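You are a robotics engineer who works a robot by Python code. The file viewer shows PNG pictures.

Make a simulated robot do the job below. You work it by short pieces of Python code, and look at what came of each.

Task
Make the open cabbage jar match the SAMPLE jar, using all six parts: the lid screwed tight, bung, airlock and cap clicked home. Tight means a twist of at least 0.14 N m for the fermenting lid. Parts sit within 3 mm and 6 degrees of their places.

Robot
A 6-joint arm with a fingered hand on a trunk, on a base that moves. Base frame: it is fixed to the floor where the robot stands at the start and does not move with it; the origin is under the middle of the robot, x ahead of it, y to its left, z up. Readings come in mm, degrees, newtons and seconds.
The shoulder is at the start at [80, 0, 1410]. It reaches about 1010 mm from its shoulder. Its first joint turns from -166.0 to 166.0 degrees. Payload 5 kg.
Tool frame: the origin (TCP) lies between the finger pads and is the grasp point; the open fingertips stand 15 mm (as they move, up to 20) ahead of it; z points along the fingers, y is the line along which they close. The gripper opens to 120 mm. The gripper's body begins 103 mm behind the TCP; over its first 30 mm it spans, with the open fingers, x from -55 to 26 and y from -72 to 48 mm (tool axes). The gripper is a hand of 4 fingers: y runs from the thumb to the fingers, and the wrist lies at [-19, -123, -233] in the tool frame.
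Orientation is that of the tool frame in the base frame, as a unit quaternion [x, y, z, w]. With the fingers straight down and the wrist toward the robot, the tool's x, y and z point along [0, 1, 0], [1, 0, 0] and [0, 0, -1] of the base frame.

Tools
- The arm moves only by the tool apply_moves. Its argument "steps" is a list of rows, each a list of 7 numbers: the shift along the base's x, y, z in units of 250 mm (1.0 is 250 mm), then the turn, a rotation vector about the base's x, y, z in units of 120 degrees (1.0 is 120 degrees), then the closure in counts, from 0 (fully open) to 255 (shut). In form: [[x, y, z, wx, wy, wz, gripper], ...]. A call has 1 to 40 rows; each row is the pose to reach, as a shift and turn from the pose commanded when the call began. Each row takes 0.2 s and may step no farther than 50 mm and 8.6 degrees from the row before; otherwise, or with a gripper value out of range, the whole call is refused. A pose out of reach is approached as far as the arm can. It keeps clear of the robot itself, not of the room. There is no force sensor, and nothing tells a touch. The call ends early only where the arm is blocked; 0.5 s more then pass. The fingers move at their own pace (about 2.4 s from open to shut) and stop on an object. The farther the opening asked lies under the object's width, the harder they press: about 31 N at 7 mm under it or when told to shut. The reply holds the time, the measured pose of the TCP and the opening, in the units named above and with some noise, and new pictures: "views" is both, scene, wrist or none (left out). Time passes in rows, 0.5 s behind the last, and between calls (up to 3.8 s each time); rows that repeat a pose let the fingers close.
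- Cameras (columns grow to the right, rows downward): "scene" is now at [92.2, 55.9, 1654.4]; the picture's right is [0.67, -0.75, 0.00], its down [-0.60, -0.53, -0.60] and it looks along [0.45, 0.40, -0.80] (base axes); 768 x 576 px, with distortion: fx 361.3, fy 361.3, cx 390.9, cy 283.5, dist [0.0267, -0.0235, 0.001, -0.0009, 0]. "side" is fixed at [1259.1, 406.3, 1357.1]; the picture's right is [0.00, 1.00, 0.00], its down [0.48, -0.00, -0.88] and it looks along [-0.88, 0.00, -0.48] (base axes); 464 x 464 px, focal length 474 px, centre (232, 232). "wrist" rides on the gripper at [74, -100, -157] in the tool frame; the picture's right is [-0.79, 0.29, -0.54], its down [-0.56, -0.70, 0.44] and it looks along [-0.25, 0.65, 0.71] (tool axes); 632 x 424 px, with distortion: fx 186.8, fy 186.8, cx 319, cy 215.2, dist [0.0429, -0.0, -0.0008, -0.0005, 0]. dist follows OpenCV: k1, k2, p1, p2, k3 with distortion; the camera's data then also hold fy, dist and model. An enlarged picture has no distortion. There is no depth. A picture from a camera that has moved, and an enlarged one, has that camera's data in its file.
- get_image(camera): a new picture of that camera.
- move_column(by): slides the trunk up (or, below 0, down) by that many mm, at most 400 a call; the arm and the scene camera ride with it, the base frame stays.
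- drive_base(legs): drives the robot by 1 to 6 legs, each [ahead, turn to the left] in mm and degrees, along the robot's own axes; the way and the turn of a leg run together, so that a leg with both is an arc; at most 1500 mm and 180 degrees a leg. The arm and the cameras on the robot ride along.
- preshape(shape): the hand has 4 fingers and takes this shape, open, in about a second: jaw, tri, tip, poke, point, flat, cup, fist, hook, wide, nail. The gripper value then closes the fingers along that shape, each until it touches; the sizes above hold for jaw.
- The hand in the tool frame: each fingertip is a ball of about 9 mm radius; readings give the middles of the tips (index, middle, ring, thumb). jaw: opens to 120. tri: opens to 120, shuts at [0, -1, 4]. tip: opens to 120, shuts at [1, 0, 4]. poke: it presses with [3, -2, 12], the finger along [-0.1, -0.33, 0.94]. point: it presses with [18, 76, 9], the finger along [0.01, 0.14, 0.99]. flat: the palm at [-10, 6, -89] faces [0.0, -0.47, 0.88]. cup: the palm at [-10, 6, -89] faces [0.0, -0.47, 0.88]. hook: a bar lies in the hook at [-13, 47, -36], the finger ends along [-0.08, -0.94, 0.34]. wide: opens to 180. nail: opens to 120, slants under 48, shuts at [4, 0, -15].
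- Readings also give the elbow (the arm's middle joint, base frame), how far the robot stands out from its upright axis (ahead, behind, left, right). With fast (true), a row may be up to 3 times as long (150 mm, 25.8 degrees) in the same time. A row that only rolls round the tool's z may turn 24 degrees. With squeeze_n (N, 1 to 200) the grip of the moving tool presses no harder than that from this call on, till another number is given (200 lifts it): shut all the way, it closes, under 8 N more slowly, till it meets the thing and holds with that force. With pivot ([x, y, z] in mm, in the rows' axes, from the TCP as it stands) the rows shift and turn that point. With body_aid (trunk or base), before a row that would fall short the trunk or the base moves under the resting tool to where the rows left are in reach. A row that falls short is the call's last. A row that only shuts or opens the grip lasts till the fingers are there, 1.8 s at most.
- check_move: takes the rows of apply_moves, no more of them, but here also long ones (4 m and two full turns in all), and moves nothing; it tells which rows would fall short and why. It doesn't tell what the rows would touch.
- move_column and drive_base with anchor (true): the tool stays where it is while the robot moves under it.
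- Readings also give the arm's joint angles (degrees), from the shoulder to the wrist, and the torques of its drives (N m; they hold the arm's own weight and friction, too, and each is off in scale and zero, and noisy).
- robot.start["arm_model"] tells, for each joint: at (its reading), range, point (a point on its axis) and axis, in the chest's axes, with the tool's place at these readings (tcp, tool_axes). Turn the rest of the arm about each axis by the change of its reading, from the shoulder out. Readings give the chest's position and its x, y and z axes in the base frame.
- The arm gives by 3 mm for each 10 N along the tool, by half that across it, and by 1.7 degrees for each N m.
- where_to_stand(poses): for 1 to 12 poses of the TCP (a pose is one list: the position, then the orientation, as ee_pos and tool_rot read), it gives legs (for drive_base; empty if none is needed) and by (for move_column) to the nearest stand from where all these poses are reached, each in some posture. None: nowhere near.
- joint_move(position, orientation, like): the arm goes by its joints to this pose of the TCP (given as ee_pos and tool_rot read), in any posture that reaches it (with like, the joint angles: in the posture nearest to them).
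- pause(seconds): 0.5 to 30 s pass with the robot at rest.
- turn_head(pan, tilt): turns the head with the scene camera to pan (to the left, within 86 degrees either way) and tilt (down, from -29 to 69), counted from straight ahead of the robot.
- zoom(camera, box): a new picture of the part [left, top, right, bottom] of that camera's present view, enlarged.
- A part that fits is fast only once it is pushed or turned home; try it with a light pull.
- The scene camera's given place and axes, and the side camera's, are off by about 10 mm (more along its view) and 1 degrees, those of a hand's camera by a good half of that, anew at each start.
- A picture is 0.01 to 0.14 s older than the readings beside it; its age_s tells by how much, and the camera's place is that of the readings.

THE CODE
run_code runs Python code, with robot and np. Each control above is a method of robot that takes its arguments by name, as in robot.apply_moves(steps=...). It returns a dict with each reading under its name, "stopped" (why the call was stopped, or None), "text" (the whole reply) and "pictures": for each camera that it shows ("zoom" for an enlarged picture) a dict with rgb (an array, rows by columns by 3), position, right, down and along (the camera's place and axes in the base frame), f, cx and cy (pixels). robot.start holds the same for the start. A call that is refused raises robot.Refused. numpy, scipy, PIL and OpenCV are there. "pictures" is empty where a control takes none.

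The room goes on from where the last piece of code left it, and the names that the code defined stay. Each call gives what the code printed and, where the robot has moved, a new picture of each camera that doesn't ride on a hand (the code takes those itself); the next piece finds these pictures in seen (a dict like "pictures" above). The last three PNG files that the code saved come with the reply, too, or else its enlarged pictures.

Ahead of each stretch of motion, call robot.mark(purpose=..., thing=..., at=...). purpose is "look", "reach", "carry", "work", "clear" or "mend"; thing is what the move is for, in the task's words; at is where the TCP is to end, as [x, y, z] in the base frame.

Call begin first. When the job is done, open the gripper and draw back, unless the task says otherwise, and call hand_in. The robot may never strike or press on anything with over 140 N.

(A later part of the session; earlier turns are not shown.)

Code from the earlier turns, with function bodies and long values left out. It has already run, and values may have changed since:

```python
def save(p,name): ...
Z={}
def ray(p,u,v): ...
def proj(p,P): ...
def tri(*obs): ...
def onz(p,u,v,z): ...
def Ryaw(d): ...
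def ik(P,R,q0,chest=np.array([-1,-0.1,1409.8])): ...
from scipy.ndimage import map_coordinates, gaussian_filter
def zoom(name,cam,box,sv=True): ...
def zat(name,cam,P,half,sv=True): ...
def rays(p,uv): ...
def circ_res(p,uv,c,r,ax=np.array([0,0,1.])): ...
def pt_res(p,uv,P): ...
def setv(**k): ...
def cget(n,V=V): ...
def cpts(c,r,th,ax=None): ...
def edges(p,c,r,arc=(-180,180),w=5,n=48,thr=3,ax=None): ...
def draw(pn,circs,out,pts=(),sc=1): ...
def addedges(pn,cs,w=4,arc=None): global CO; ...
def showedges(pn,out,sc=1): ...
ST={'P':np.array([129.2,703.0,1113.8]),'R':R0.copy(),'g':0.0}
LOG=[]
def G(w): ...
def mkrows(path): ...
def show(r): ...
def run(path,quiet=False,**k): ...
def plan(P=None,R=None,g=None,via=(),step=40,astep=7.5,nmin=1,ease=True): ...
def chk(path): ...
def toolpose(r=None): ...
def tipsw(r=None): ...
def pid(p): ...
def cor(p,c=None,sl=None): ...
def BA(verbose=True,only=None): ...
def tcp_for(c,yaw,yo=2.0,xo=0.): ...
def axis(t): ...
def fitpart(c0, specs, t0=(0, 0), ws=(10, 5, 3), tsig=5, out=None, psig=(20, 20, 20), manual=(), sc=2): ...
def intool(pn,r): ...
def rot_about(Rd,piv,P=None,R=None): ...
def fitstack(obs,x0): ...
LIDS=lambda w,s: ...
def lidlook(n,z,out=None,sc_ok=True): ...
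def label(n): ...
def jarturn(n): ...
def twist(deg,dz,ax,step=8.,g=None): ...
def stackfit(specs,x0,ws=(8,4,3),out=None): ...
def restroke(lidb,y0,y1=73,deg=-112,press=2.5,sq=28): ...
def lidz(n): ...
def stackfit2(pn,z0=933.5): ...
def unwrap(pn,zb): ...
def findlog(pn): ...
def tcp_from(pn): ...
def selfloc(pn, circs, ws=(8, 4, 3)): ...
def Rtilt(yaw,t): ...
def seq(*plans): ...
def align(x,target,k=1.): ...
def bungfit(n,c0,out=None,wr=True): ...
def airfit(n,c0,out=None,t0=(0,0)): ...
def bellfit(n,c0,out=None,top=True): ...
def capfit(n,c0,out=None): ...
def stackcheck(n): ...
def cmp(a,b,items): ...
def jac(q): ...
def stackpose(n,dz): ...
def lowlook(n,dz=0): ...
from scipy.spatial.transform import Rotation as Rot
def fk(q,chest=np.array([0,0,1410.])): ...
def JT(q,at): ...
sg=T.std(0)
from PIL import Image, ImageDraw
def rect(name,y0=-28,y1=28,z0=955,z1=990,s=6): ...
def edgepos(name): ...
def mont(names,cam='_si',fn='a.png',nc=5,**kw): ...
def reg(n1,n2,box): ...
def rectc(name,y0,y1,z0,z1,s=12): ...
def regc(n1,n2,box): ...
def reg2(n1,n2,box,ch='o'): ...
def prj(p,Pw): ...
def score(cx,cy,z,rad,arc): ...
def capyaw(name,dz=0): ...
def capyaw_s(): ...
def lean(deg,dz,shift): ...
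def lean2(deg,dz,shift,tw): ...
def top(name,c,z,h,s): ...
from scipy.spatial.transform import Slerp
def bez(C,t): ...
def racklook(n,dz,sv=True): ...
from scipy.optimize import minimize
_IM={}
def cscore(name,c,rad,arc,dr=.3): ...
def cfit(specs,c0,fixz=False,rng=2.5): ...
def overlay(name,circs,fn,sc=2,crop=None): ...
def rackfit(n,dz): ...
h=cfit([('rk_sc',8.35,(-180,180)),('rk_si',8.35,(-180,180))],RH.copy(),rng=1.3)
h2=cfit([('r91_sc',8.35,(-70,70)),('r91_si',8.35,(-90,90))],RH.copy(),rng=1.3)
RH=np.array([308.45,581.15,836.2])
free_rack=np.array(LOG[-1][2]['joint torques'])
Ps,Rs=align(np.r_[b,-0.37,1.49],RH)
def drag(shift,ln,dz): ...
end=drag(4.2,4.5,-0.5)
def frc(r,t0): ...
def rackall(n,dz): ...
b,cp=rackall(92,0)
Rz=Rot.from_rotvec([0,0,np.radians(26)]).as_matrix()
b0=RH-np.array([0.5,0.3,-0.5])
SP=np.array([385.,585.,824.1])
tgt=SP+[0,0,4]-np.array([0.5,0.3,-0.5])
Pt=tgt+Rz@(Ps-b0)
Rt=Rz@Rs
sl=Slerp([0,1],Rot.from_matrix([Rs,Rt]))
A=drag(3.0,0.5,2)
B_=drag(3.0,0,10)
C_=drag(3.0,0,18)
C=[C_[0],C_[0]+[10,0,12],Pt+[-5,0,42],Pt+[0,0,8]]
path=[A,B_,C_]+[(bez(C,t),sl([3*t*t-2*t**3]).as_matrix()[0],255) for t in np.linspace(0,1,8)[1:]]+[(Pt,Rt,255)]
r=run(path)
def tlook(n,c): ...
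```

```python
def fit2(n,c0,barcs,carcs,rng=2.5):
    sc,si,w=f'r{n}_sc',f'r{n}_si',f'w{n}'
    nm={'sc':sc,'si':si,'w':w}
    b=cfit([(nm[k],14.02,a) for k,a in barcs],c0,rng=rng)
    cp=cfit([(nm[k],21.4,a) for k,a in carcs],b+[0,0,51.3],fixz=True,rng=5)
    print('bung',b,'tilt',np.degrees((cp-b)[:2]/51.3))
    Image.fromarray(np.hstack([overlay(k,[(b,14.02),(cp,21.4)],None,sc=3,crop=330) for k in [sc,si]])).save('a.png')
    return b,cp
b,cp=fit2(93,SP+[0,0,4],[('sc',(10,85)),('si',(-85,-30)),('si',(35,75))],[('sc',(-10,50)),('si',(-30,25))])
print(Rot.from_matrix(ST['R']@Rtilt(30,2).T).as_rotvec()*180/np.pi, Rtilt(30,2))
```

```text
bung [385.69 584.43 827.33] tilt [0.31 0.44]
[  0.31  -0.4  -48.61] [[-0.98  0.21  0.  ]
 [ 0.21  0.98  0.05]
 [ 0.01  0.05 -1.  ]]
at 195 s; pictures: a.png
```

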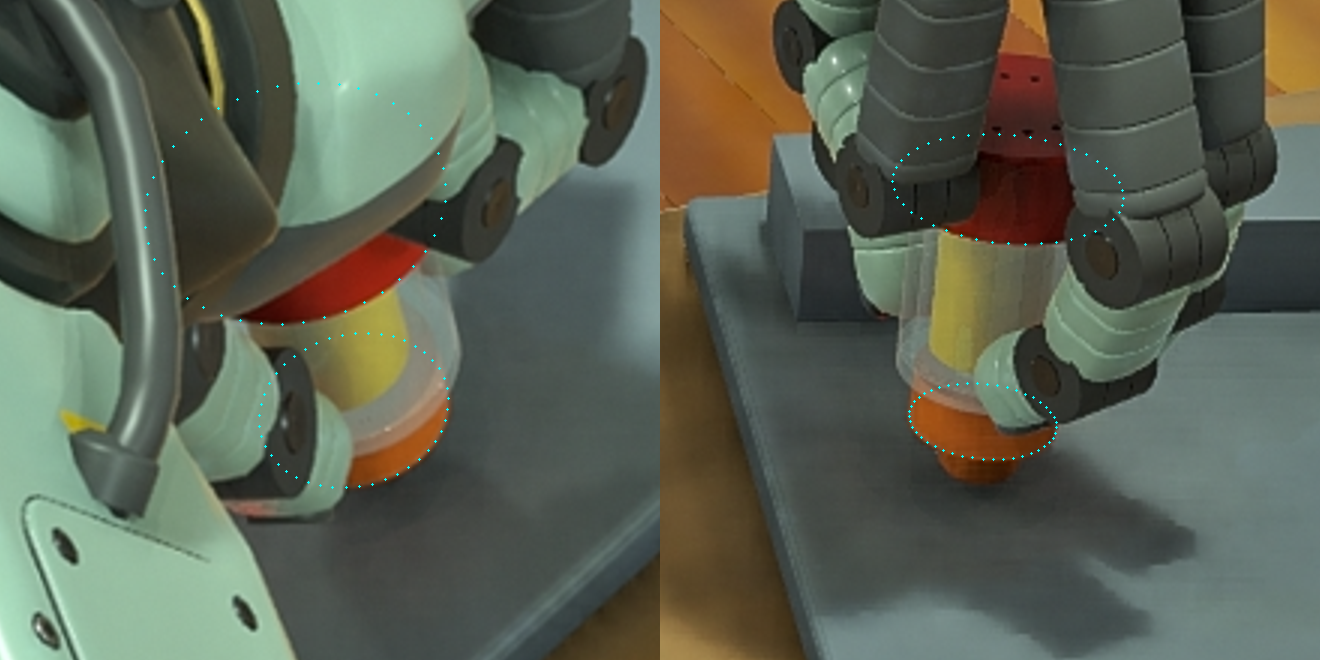

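```python
RB=np.array([[0,1,0],[1,0,0],[0,0,-1.]])
def Ryaw(a): return Rot.from_rotvec([0,0,np.radians(a)]).as_matrix()@RB
def Rtilt(a,deg):
    R=Ryaw(a); return Rot.from_rotvec(-R[:,0]*np.radians(deg)).as_matrix()@R
print(Rtilt(30,2),Rot.from_matrix(ST['R']@Rtilt(30,2).T).as_rotvec()*180/np.pi)
Pd=ST['P']+[0,0,-4.6]
robot.mark(purpose='mend',thing='bung',at=Pd.round(1).tolist())
r=run([(Pd+[0,0,1.5],ST['R'],255),(Pd,ST['R'],255)])
tlook(94,SP)
b,cp=fit2(94,b+[0,0,-3],[('sc',(10,85)),('si',(-85,-30)),('si',(35,75))],[('sc',(-10,50)),('si',(-30,25))])
print(ST['P'],r['ee_pos'], ST['R'].T@(b-np.array(r['ee_pos'])))
```

```text
[[-0.5   0.87  0.03]
 [ 0.87  0.5   0.02]
 [-0.    0.03 -1.  ]] [ 1.18 -1.14 -0.62]
t 195.8 stop None pos [382.9, 584.9, 848.3] err [0.5, 0.0, 0.5] rerr [0.09, 0.13, -0.3] w 21.8
  tips [[11.7, 20.5, 4.6], [-12.2, 22.6, 5.2], [-33.1, -5.2, -78.5], [-3.4, -22.1, 3.7]] q [-68.7, 23.0, 0.0, 77.3, -25.9, -68.8, 42.4] tq [-1.48, 24.63, 1.85, 7.92, -0.99, 1.37, 0.11]
bung [385.63 584.52 824.41] tilt [0.37 0.54]
[382.43 584.87 847.79] [382.9, 584.9, 848.3] [-1.87  0.7  23.96]
at 196 s; pictures: scene, side, b.png, c.png, a.png
```

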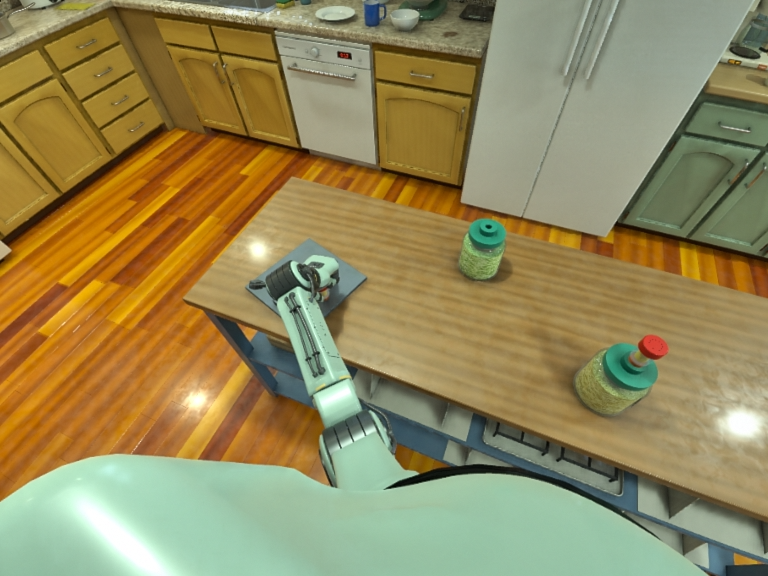

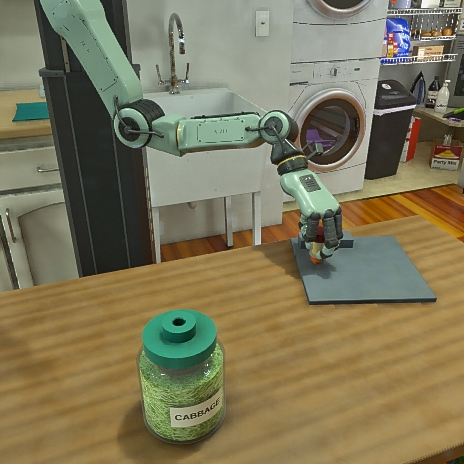

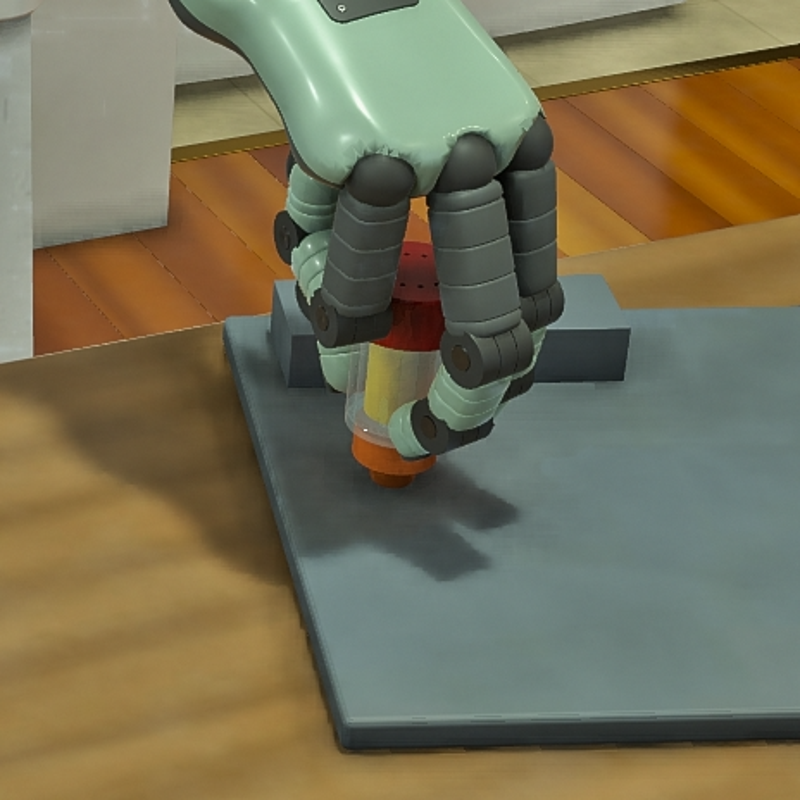

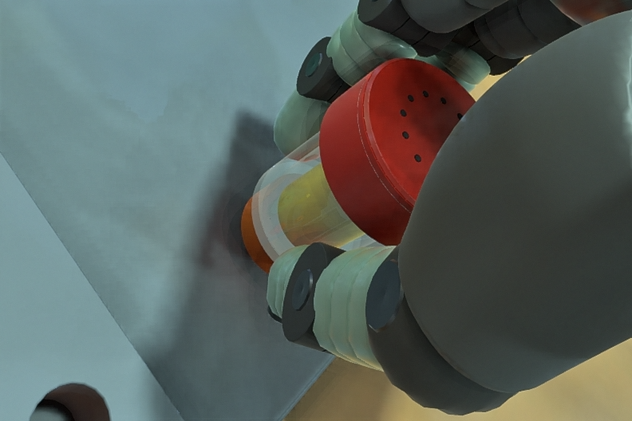

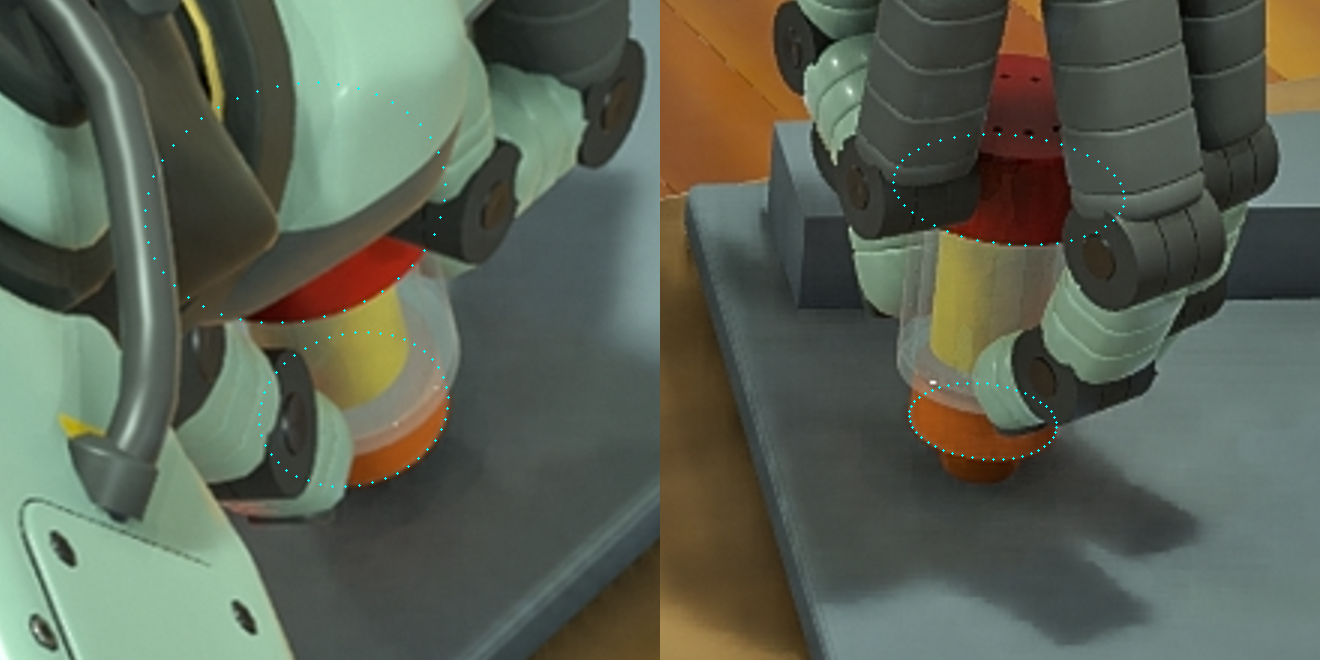

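```python
Rc=Rtilt(30,2)
Pc=b+[0,0,3.8]-Rc@np.array([-0.5,1.5,4.2])-np.array([0.6,0.2,-0.7])
print(Pc,ST['P'])
P0=ST['P'].copy(); Ra=ST['R'].copy(); sl=Slerp([0,1],Rot.from_matrix([Ra,Rc]))
path=[(P0,Ra,255)]
for t in [.2,.4,.6,.8,1]:
    tt=min(1,t*1.4); P=np.r_[P0[:2]+(Pc-P0)[:2]*tt,P0[2]+(Pc-P0)[2]*t]
    path.append((P,sl([tt]).as_matrix()[0],255))
path+=[(Pc,Rc,255)]*2
robot.mark(purpose='mend',thing='bung',at=Pc.round(1).tolist())
r=run(path,squeeze_n=2)
tlook(95,SP)
```

```text
[383.36 583.93 833.06] [382.43 584.87 847.79]
t 197.8 stop None pos [384.5, 584.4, 832.4] err [1.1, 0.5, -0.7] rerr [0.03, 0.08, 0.16] w 25.0
  tips [[11.3, 19.8, 5.5], [-11.2, 21.7, 4.8], [-32.4, -6.9, -71.5], [-0.8, -22.8, 3.0]] q [-68.2, 23.6, 0.0, 74.3, -24.8, -67.4, 41.5] tq [-1.59, 25.74, 1.93, 8.27, -1.2, 1.6, 0.17]
at 198 s; pictures: scene, side, a.png, b.png, c.png
```

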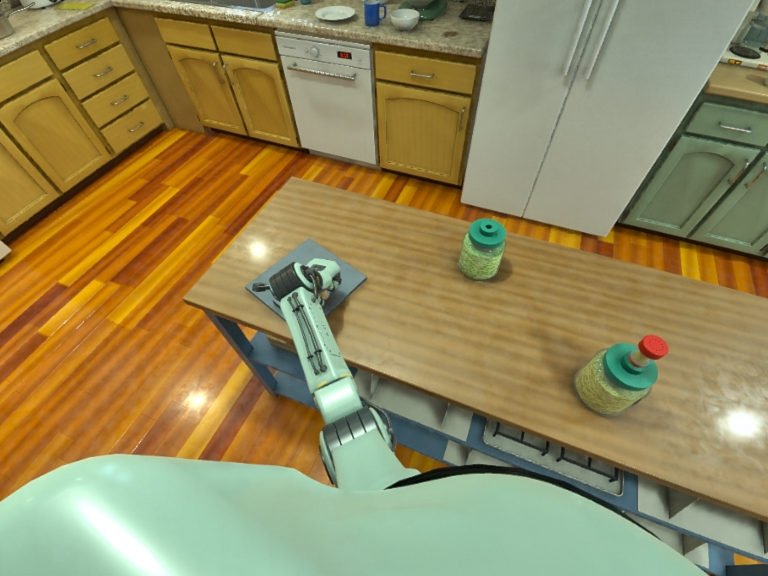

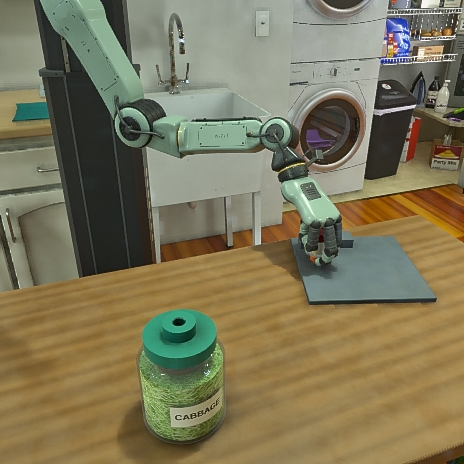

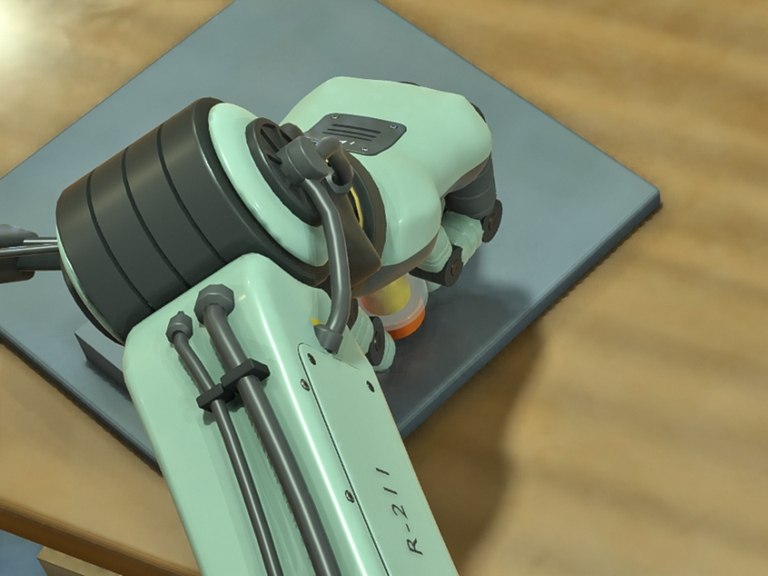

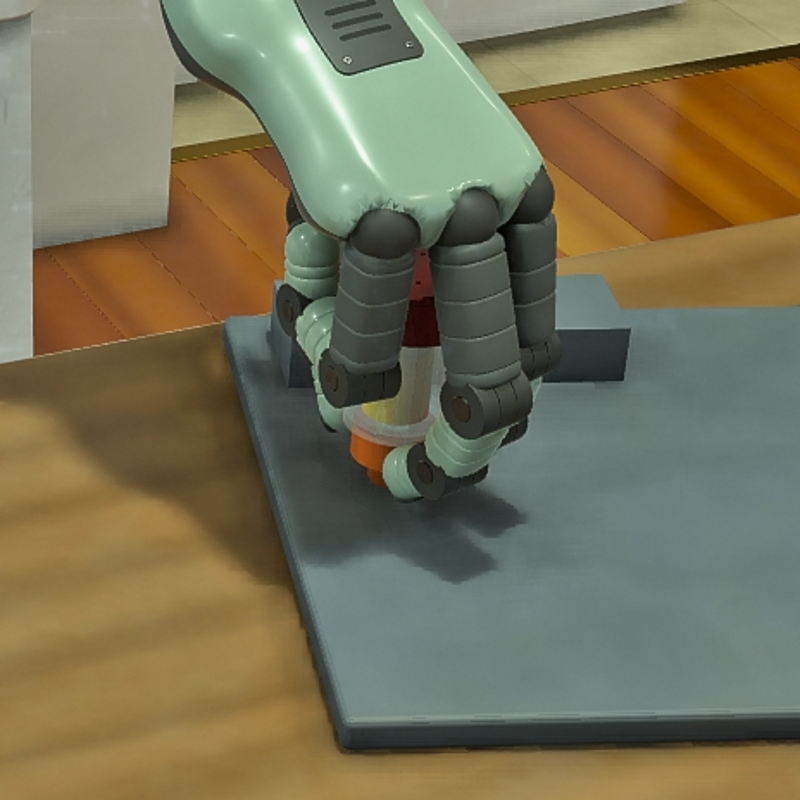

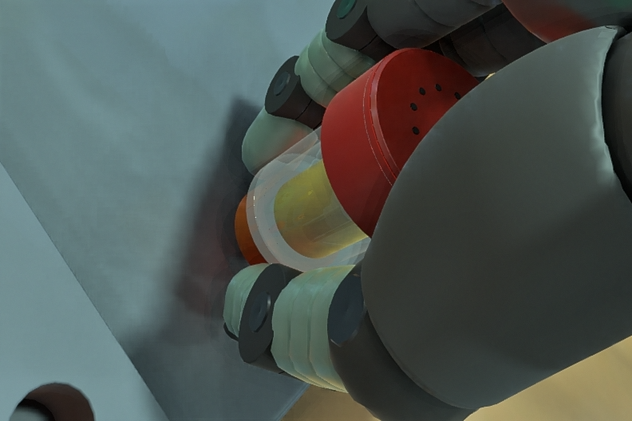

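```python
robot.mark(purpose='mend',thing='bung',at=Pc.round(1).tolist())
r=run([(Pc,Rc,255)]*2,squeeze_n=200)
tlook(96,SP)
b,cp=fit2(96,b,[('sc',(10,85)),('si',(-85,-30))],[('si',(-10,10))])
zat('w96b','wrist',SP+[0,0,8],40,False); Image.fromarray(Z['w96b']['rgb']).save('c.png')
print(mont_r:=None)
```

```text
t 198.8 stop None pos [384.5, 584.6, 832.3] err [1.1, 0.7, -0.8] rerr [0.03, 0.08, 0.16] w 21.9
  tips [[12.3, 17.2, 5.0], [-12.0, 20.1, 4.3], [-32.7, -6.4, -75.6], [-3.8, -17.9, 2.2]] q [-68.2, 23.6, 0.0, 74.3, -24.9, -67.4, 41.5] tq [-1.21, 27.2, 2.21, 8.73, -1.16, 1.55, 0.14]
bung [386.74 583.54 827.55] tilt [4.4  1.98]
None
at 199 s; pictures: scene, side, b.png, a.png, c.png
```

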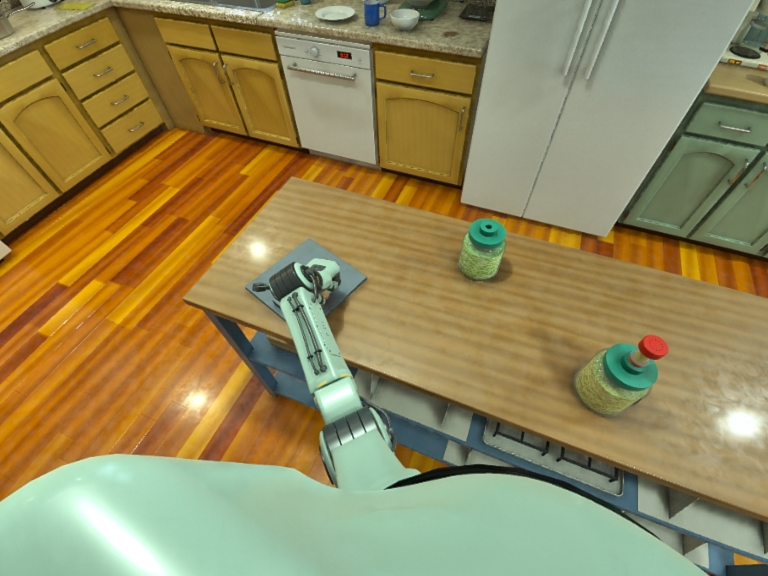

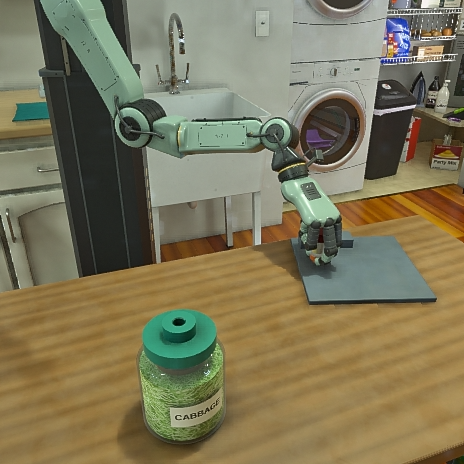

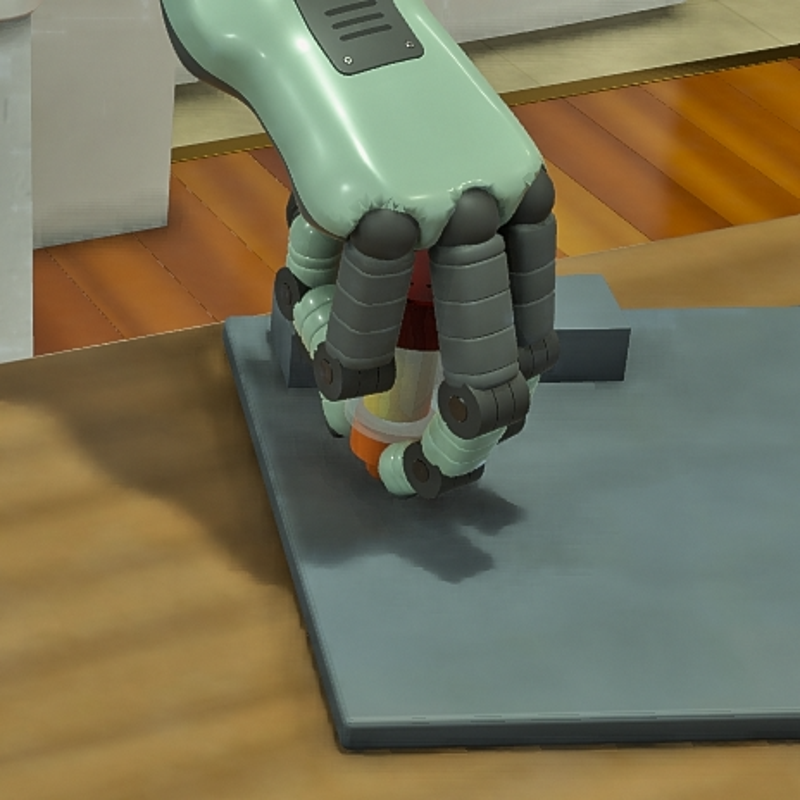

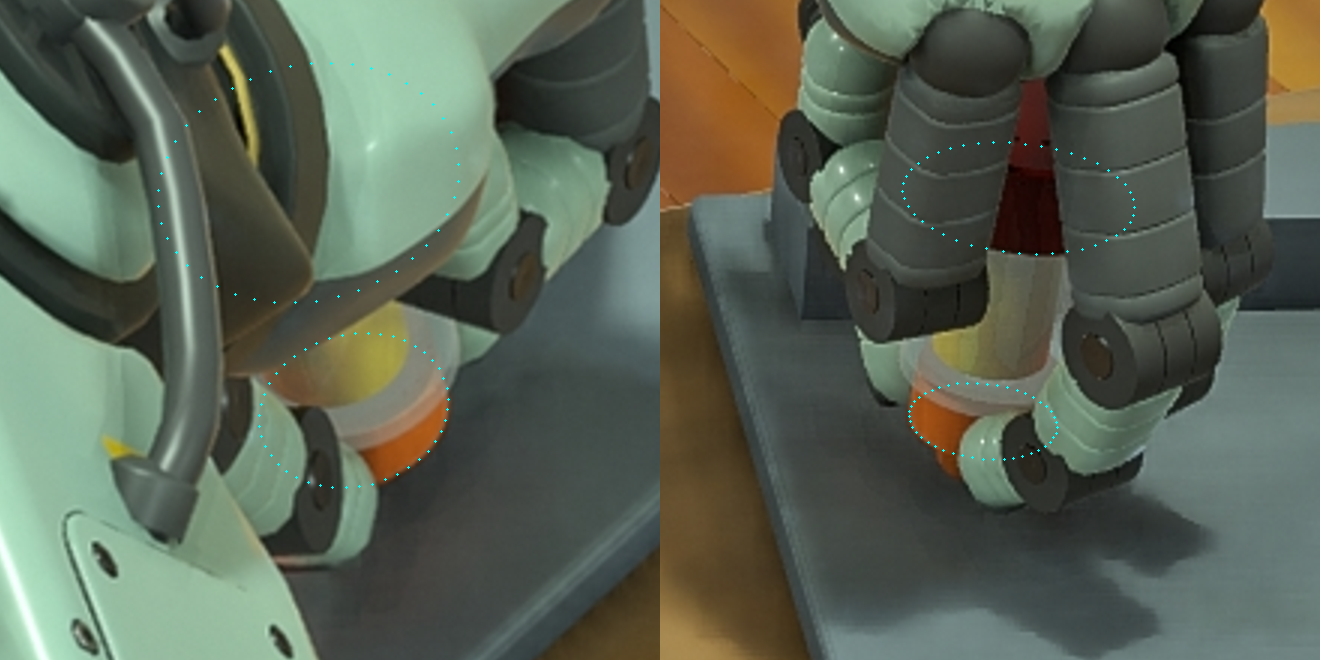

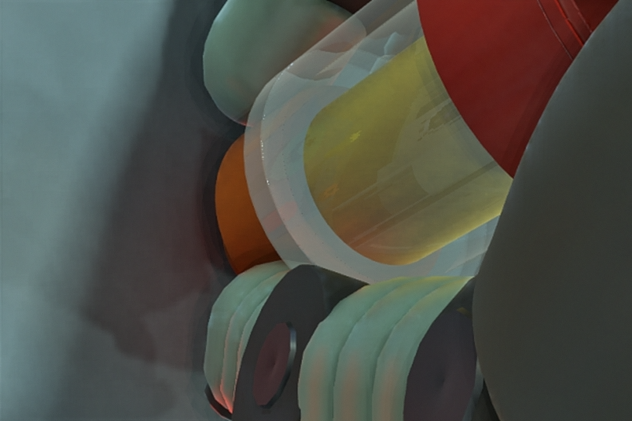

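```python
def tscore(name,c,ax,rad,arc,dr=.3):
    p=cor(Z[name])
    if name not in _IM: _IM[name]=gaussian_filter(p['rgb'].astype(float),(1,1,0))
    img=_IM[name]
    d=np.array(p['position'])-c; e1=d-ax*(d@ax); e1/=np.linalg.norm(e1); e2=np.cross(ax,e1)
    th=np.radians(np.linspace(arc[0],arc[1],40)); u=np.cos(th)[:,None]*e1+np.sin(th)[:,None]*e2
    a=prj(p,c+(rad-dr)*u); b=prj(p,c+(rad+dr)*u)
    dd=np.stack([map_coordinates(img[...,k],[a[:,1],a[:,0]],order=1)-map_coordinates(img[...,k],[b[:,1],b[:,0]],order=1) for k in range(3)],-1)
    return np.linalg.norm(dd,axis=1).clip(0,60).mean()
def axv(t): 
    a=np.r_[np.tan(np.radians(t)),1]; return a/np.linalg.norm(a)
def over2(name,circs,sc=3,crop=330,ctr=None):
    p=cor(Z[name]); im=Image.fromarray(p['rgb']); im=im.resize((im.width*sc,im.height*sc),Image.BICUBIC); D=ImageDraw.Draw(im)
    for c,ax,rad in circs:
        e1=np.cross(ax,[0,1,0]); e1/=np.linalg.norm(e1); e2=np.cross(ax,e1)
        th=np.radians(np.arange(0,360,8)); uv=prj(p,c+rad*(np.cos(th)[:,None]*e1+np.sin(th)[:,None]*e2))*sc+(sc-1)/2
        for u,v in uv: D.ellipse([u-1,v-1,u+1,v+1],fill=(0,255,255))
    u,v=prj(p,circs[0][0]+[0,0,15] if ctr is None else ctr)[0]*sc
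    return np.array(im.crop((int(u-crop),int(v-crop),int(u+crop),int(v+crop))))
tiles=[]
for n in [94,95,96]:
    sc,si=f'r{n}_sc',f'r{n}_si'
    bb=cfit([(sc,14.02,(15,85)),(si,14.02,(-85,-30))],np.array([386,584,825.5]))
    aa=cfit([(sc,17.6,(15,85)),(si,17.6,(-85,-20))],bb+[0,0,12.5])
    print(n,bb,aa,aa-bb)
    tiles.append(np.vstack([over2(k,[(bb,axv([0,0]),14.02),(aa,axv([0,0]),17.6)],sc=4,crop=250) for k in [sc,si]]))
Image.fromarray(np.hstack(tiles)).save('a.png')
```

```text
94 [385.63 584.52 824.4 ] [385.7  584.68 836.76] [ 0.07  0.16 12.36]
95 [385.67 583.75 824.79] [385.44 584.09 837.03] [-0.23  0.34 12.24]
96 [386.73 583.54 827.54] [387.51 584.71 839.21] [ 0.78  1.16 11.67]
at 199 s; pictures: a.png
```

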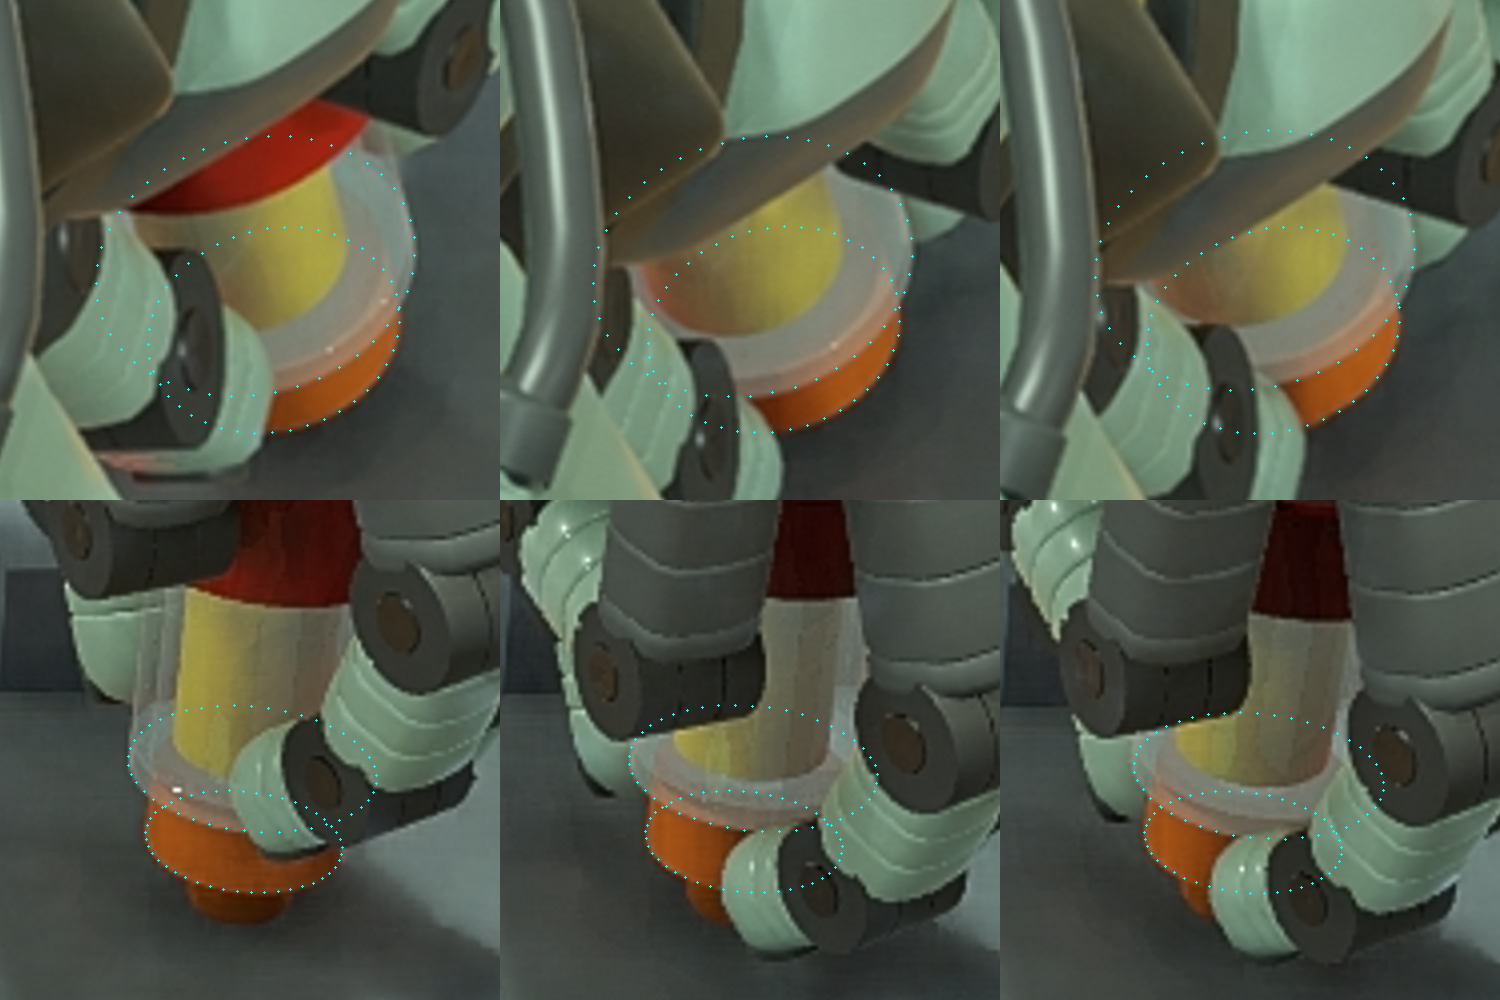

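```python
def stackfit3(n,x0,specs,show=True,fn='a.png',sep=False):
    nm={'sc':f'r{n}_sc','si':f'r{n}_si','w':f'w{n}'}
    def f(v,dr):
        ax=axv(v[3:5]); s_=0
        for k,h,rad,arc in specs:
            off=v[5:8] if k=='w' else 0
            s_+=tscore(nm[k],v[:3]+ax*(h+(v[8] if sep and h>5 else 0))+off,ax,rad,arc,dr)*(arc[1]-arc[0])/60
        return -s_+1.0*np.sum(v[5:8]**2)
    best=None; rs=np.random.RandomState(0)
    for k in range(5):
        v=np.r_[x0[:5],0,0,0,0]+(k>0)*rs.randn(9)*np.r_[.5,.5,.5,1,1,.3,.3,.3,.5]
        for dr,st in [(1.0,1.0),(.5,.4),(.3,.2)]:
            s=minimize(f,v,args=(dr,),method='Nelder-Mead',options=dict(initial_simplex=v+np.vstack([np.zeros(9),st*np.eye(9)]),xatol=.02,fatol=.02,maxfev=700)); v=s.x
        if best is None or s.fun<best[0]: best=(s.fun,v)
    v=best[1]; ax=axv(v[3:5])
    if show:
        t=[]
        for k in ['sc','si','w']:
            off=v[5:8] if k=='w' else 0
            t.append(over2(nm[k],[(v[:3]+ax*(h+(v[8] if sep and h>5 else 0))+off,ax,rad) for h,rad in [(0,14.02),(12.38,17.6),(51.3,21.4)]],sc=3 if k!='w' else 2,crop=300,ctr=v[:3]+ax*25))
        Image.fromarray(np.hstack(t)).save(fn)
    print('stack',np.round(v,2),round(best[0],1))
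    return v
SPEC=[('sc',0,14.02,(15,85)),('sc',12.38,17.6,(15,85)),('si',0,14.02,(-85,-30)),('si',12.38,17.6,(-85,-10)),('si',51.3,21.4,(-15,15)),('w',0,14.02,(-60,10)),('w',12.38,17.6,(-70,10)),('w',51.3,21.4,(-75,15))]
v=stackfit3(96,np.array([386.5,583.6,826.4,4,4]),SPEC)
P_,R_=np.array(LOG[-1][2]['ee_pos']),ST['R']
print('in tool',R_.T@(v[:3]+v[5:8]-P_),R_.T@axv(v[3:5]))
# block corners from the side camera and the earlier scene picture
def edgefit_block(names,x0):
    def f(v):
        c_,yaw=v[:2],np.radians(v[2]); ex=np.array([np.cos(yaw),np.sin(yaw),0]); ey=np.array([-np.sin(yaw),np.cos(yaw),0]); s_=0
        for name,segs in names:
            p=cor(Z[name])
            if name not in _IM: _IM[name]=gaussian_filter(p['rgb'].astype(float),(1,1,0))
            img=_IM[name]
            for (a0,b0),(a1,b1),nrm in segs:
                t=np.linspace(0,1,40)[:,None]; Pw=np.r_[c_,836.2]+((1-t)*a0+t*a1)*ex+((1-t)*b0+t*b1)*ey; nn=nrm[0]*ex+nrm[1]*ey
                a=prj(p,Pw-.4*nn); b=prj(p,Pw+.4*nn)
                dd=np.stack([map_coordinates(img[...,k],[a[:,1],a[:,0]],order=1)-map_coordinates(img[...,k],[b[:,1],b[:,0]],order=1) for k in range(3)],-1)
                s_+=np.linalg.norm(dd.mean(0))
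        return -s_
    cand=sorted((f(x0+[a,b,c_]),a,b,c_) for a in np.arange(-3,3.1,.5) for b in np.arange(-3,3.1,.5) for c_ in [-2,-1,0,1,2])[0]
    return minimize(f,x0+cand[1:],method='Nelder-Mead').x
print('corner before',edgefit_block([('rk_sc',[((0,3),(0,100),(1,0)),((-37,0),(-3,0),(0,1))]),('rk_si',[((0,3),(0,100),(1,0))])],np.array([329.5,558,3.])))
print('corner now',edgefit_block([('r92_sc',[((-37,0),(-3,0),(0,1)),((0,2),(0,15),(1,0))]),('r92_si',[((0,60),(0,100),(1,0)),((0,2),(0,10),(1,0))])],np.array([327,557,3.])))
```

```text
stack [386.53 583.5  827.25   2.62   2.45  -0.37   1.24   0.62   2.91] -321.4
in tool [-0.71  1.34  4.48] [ 0.01  0.1  -1.  ]
corner before [329.52 557.47   2.99]
corner now [327.18 557.24   2.96]
at 199 s; pictures: a.png
```

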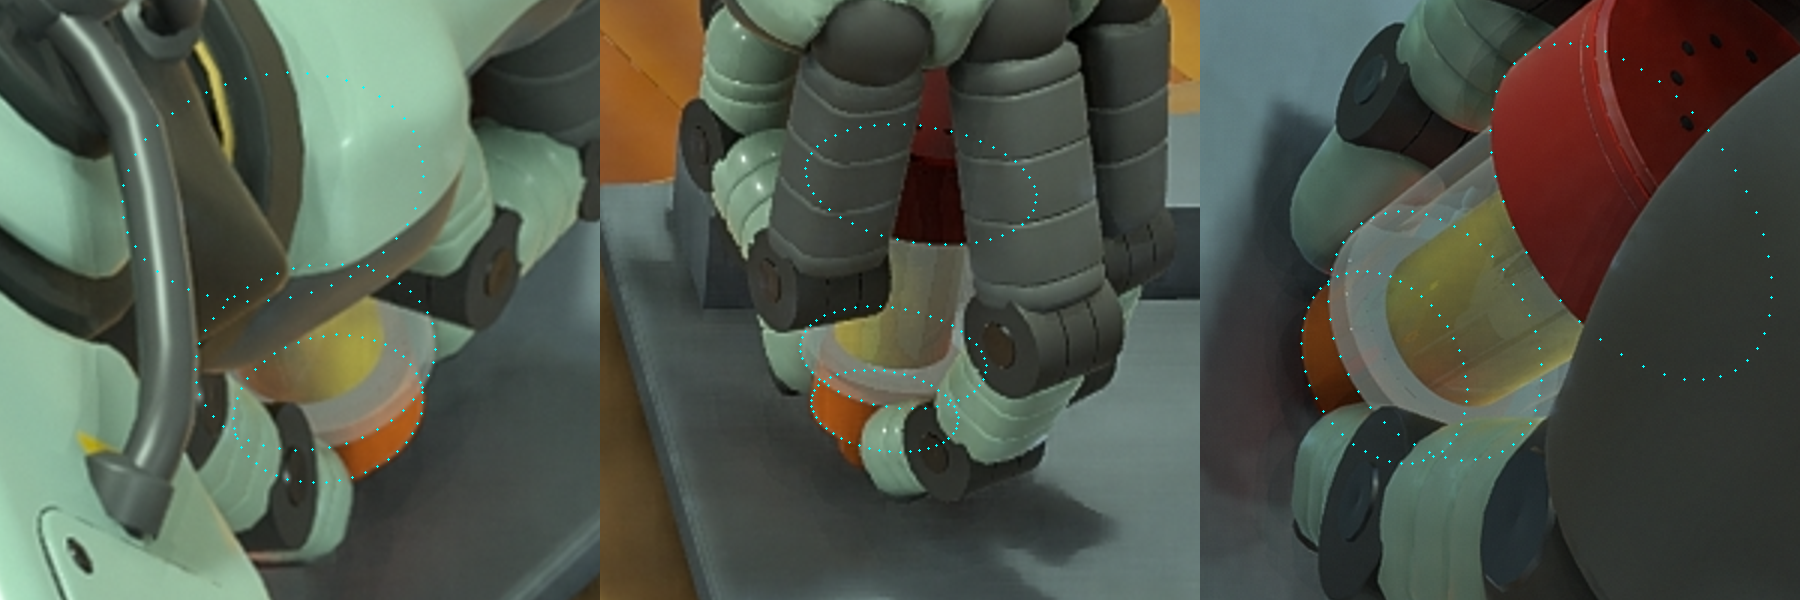

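```python
COR=np.array([327.2,557.25,836.2]); dd=np.array([np.cos(np.radians(138)),np.sin(np.radians(138)),0]); ez=np.array([0,0,1.])
OFF=np.array([0.8,0.5,-0.7])
def pose_for(bot,ax,v,P,R):
    a0=axv(v[3:5]); k=np.cross(a0,ax); Q=Rot.from_rotvec(k/np.linalg.norm(k)*np.arcsin(np.linalg.norm(k))).as_matrix()
    return bot-OFF+Q@(P+OFF-v[:3]), Q@R
def hook_bot(beta,inside,dz):
    b_=np.radians(beta); a=np.sin(b_)*dd+np.cos(b_)*ez; e=np.cos(b_)*dd-np.sin(b_)*ez
    return COR+inside*dd+dz*ez-17.6*e-12.38*a, a
bot,ah=hook_bot(17,-1.0,5)
Ph,Rh=pose_for(bot,ah,v,ST['P'],ST['R']); print(bot,Ph)
P0=ST['P'].copy(); sl=Slerp([0,1],Rot.from_matrix([ST['R'],Rh]))
C=[P0,P0+[3,-12,25],Ph+[22,-12,22],Ph]
path=[(bez(C,t),sl([3*t*t-2*t**3]).as_matrix()[0],255) for t in np.linspace(0,1,9)[1:]]
print([np.round(p_[0]) for p_ in path]); chk(path)
robot.mark(purpose='mend',thing='bung',at=Ph.round(1).tolist())
r=run(path)
tlook(97,bot)
```

```text
[343.14 542.9  834.51] [338.72 544.   839.31]
[array([383., 578., 841.]), array([381., 571., 848.]), array([376., 563., 852.]), array([370., 555., 854.]), array([363., 548., 854.]), array([355., 543., 851.]), array([347., 542., 846.]), array([339., 544., 839.])]
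every row is in reach
fingertips at the last pose, as now bent (base frame): [[349.0, 563.0, 834.0], [363.0, 544.0, 842.0], [328.0, 524.0, 919.0], [326.0, 532.0, 835.0]]
t 200.8 stop None pos [338.7, 545.1, 838.5] err [-0.0, 1.1, -0.8] rerr [-0.07, 0.14, -0.1] w 20.6
  tips [[10.7, 16.5, 5.1], [-10.4, 19.4, 3.9], [-33.0, -4.8, -77.7], [-3.8, -17.9, 2.2]] q [-78.7, 17.9, 0.0, 79.9, -44.2, -75.0, 44.9] tq [-1.03, 24.43, 1.79, 8.76, -1.73, 1.24, 0.14]
at 201 s; pictures: scene, side, a.png, b.png, c.png
```

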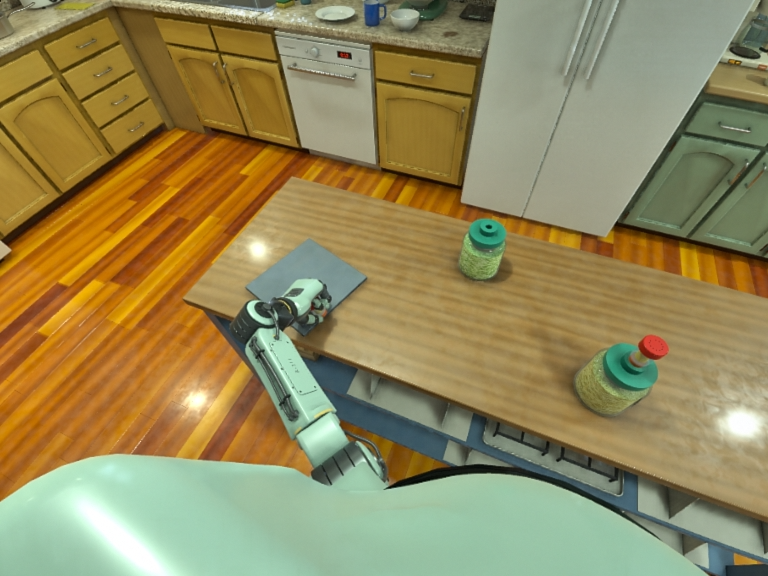

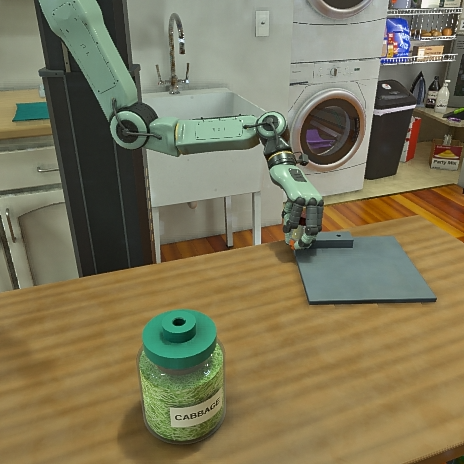

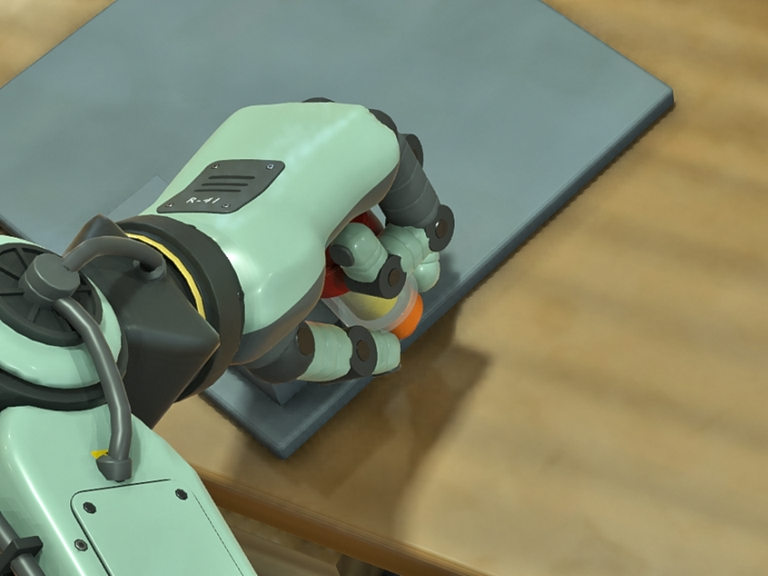

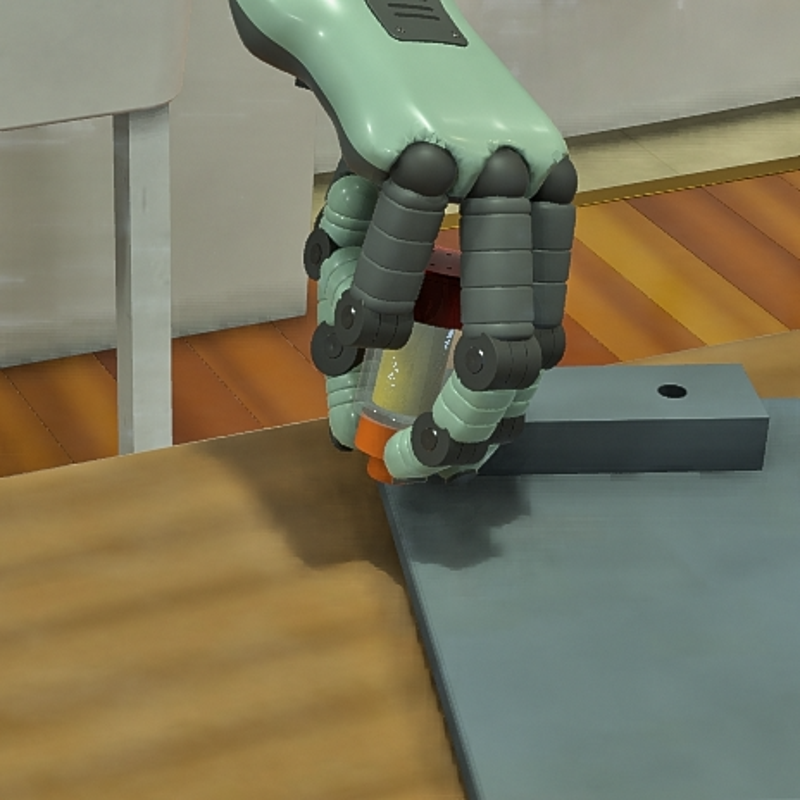

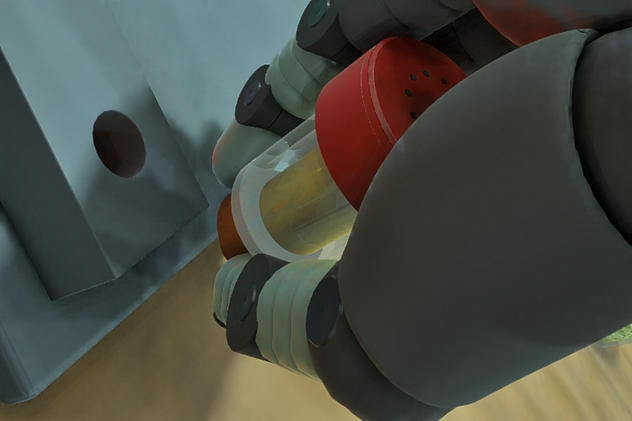

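```python
SPEC2=[('sc',0,14.02,(35,85)),('sc',12.38,17.6,(10,85)),('si',0,14.02,(-85,-40)),('si',12.38,17.6,(-85,-20)),('si',51.3,21.4,(-20,15)),('w',0,14.02,(-60,0)),('w',12.38,17.6,(-70,10)),('w',51.3,21.4,(-75,15))]
t0_=np.degrees(np.arctan(ah[:2]/ah[2]))
v=stackfit3(97,np.r_[bot,t0_],SPEC2)
print('wanted',bot,t0_)
cw=edgefit_block([('w97',[((0,3),(0,45),(1,0)),((-37,0),(-3,0),(0,1))])],np.array([327.2,557.2,3.])); print('corner (wrist)',cw)
print('corner (side)',edgefit_block([('r97_si',[((0,50),(0,105),(1,0))])],np.array([327.2,557.2,3.])))
hw=cfit([('w97',8.35,(-180,180))],np.array([306,580.5,836.2]),fixz=True); print('hole (wrist)',hw)
ax=axv(v[3:5]); e=dd-ax*(dd@ax); e/=np.linalg.norm(e)
Cw=v[:3]+12.38*ax+17.6*e; print('ledge point',Cw,Cw-COR,(Cw-COR)@dd,'in wrist frame',Cw+v[5:8]-np.r_[cw[:2],836.2])
```

```text
stack [342.83 541.7  834.89 -11.69  11.64  -0.54   0.59  -0.17   2.4 ] -283.6
wanted [343.14 542.9  834.51] [-12.8   11.56]
corner (wrist) [325.97 557.8    3.47]
corner (side) [326.34 552.51   2.43]
hole (wrist) [304.48 581.32 836.2 ]
ledge point [327.77 555.4  841.84] [ 0.57 -1.85  5.64] -1.6582382645695288 in wrist frame [ 1.26 -1.81  5.48]
at 201 s; pictures: a.png
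```

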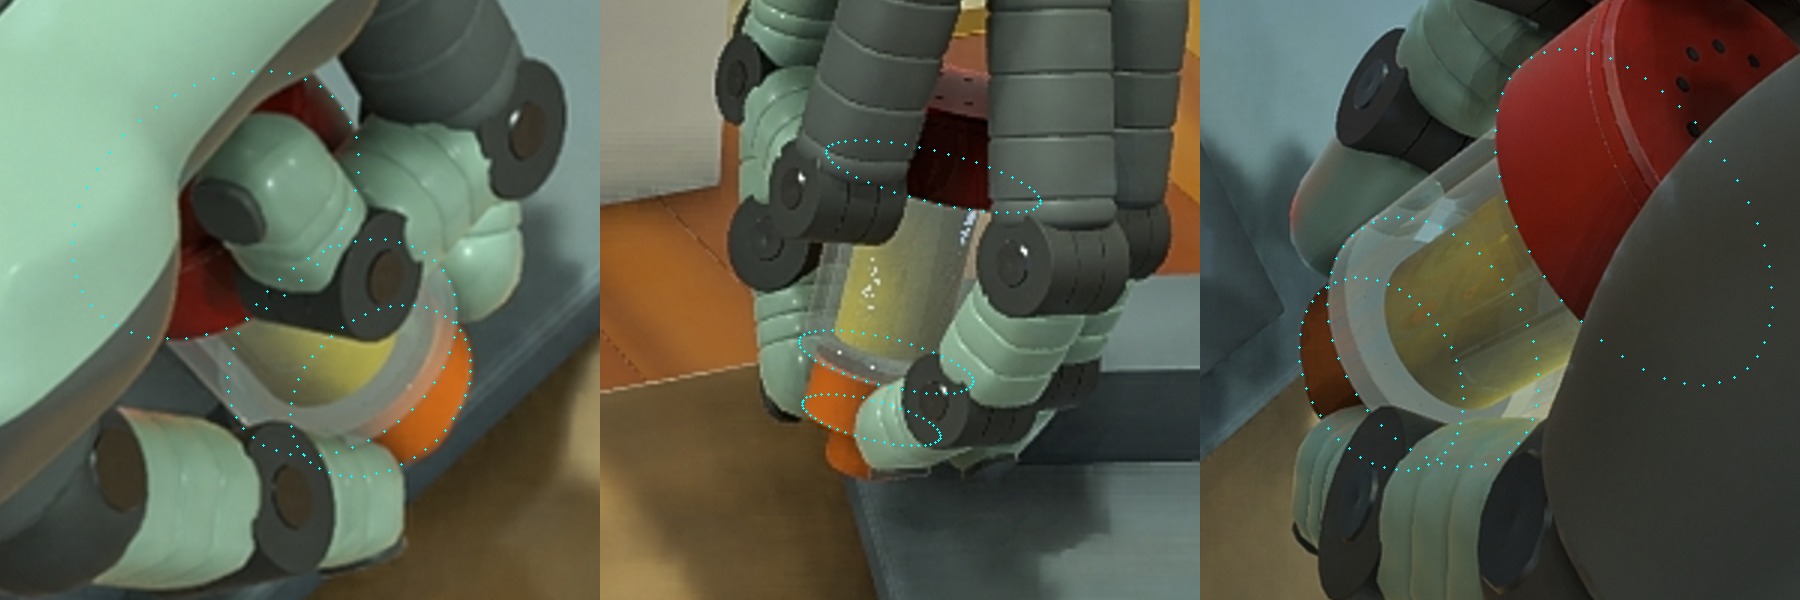

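```python
free_h=np.array(LOG[-1][2]['joint torques'])
Pk=ST['P']+[-3.0,3.6,-5.55]; Rk=ST['R'].copy()
robot.mark(purpose='mend',thing='bung',at=(Pk+[0,0,-3.5]).round(1).tolist())
r=run([(Pk+[0.5,-.5,3.5],Rk,255),(Pk+[0,0,1.2],Rk,255),(Pk+[0,0,-1.2],Rk,255),(Pk+[0,0,-3.5],Rk,255)])
print('force on hand',frc(r,free_h))
tlook(98,bot)
v=stackfit3(98,np.r_[v[:3]+[-3,3.6,-6],v[3:5]],SPEC2,sep=True)
ax=axv(v[3:5]); e=dd-ax*(dd@ax); e/=np.linalg.norm(e)
Cw=v[:3]+(12.38+v[8])*ax+17.6*e; print('ledge point',Cw-COR,(Cw-COR)@dd)
print('in tool',Rk.T@(v[:3]+v[5:8]-np.array(r['ee_pos'])),Rk.T@ax)
```

```text
t 202.1 stop None pos [335.5, 548.0, 832.0] err [-0.2, 0.4, 1.7] rerr [0.03, 0.08, -0.08] w 21.1
  tips [[10.2, 16.6, 3.8], [-12.1, 19.6, 4.2], [-33.0, -4.8, -77.7], [-3.7, -17.4, 1.9]] q [-79.0, 18.3, 0.0, 78.2, -44.5, -74.2, 46.2] tq [-1.01, 22.23, 2.2, 6.65, -1.13, 0.88, 0.16]
force on hand [-0.16 -0.01  4.64]
stack [340.13 545.68 828.12 -10.14   9.39  -0.77  -0.14  -1.06   0.62] -257.2
ledge point [-2.05  1.95  0.38] 2.826105027882922
in tool [-2.6   1.    6.14] [-0.04  0.12 -0.99]
at 202 s; pictures: scene, side, b.png, c.png, a.png
```

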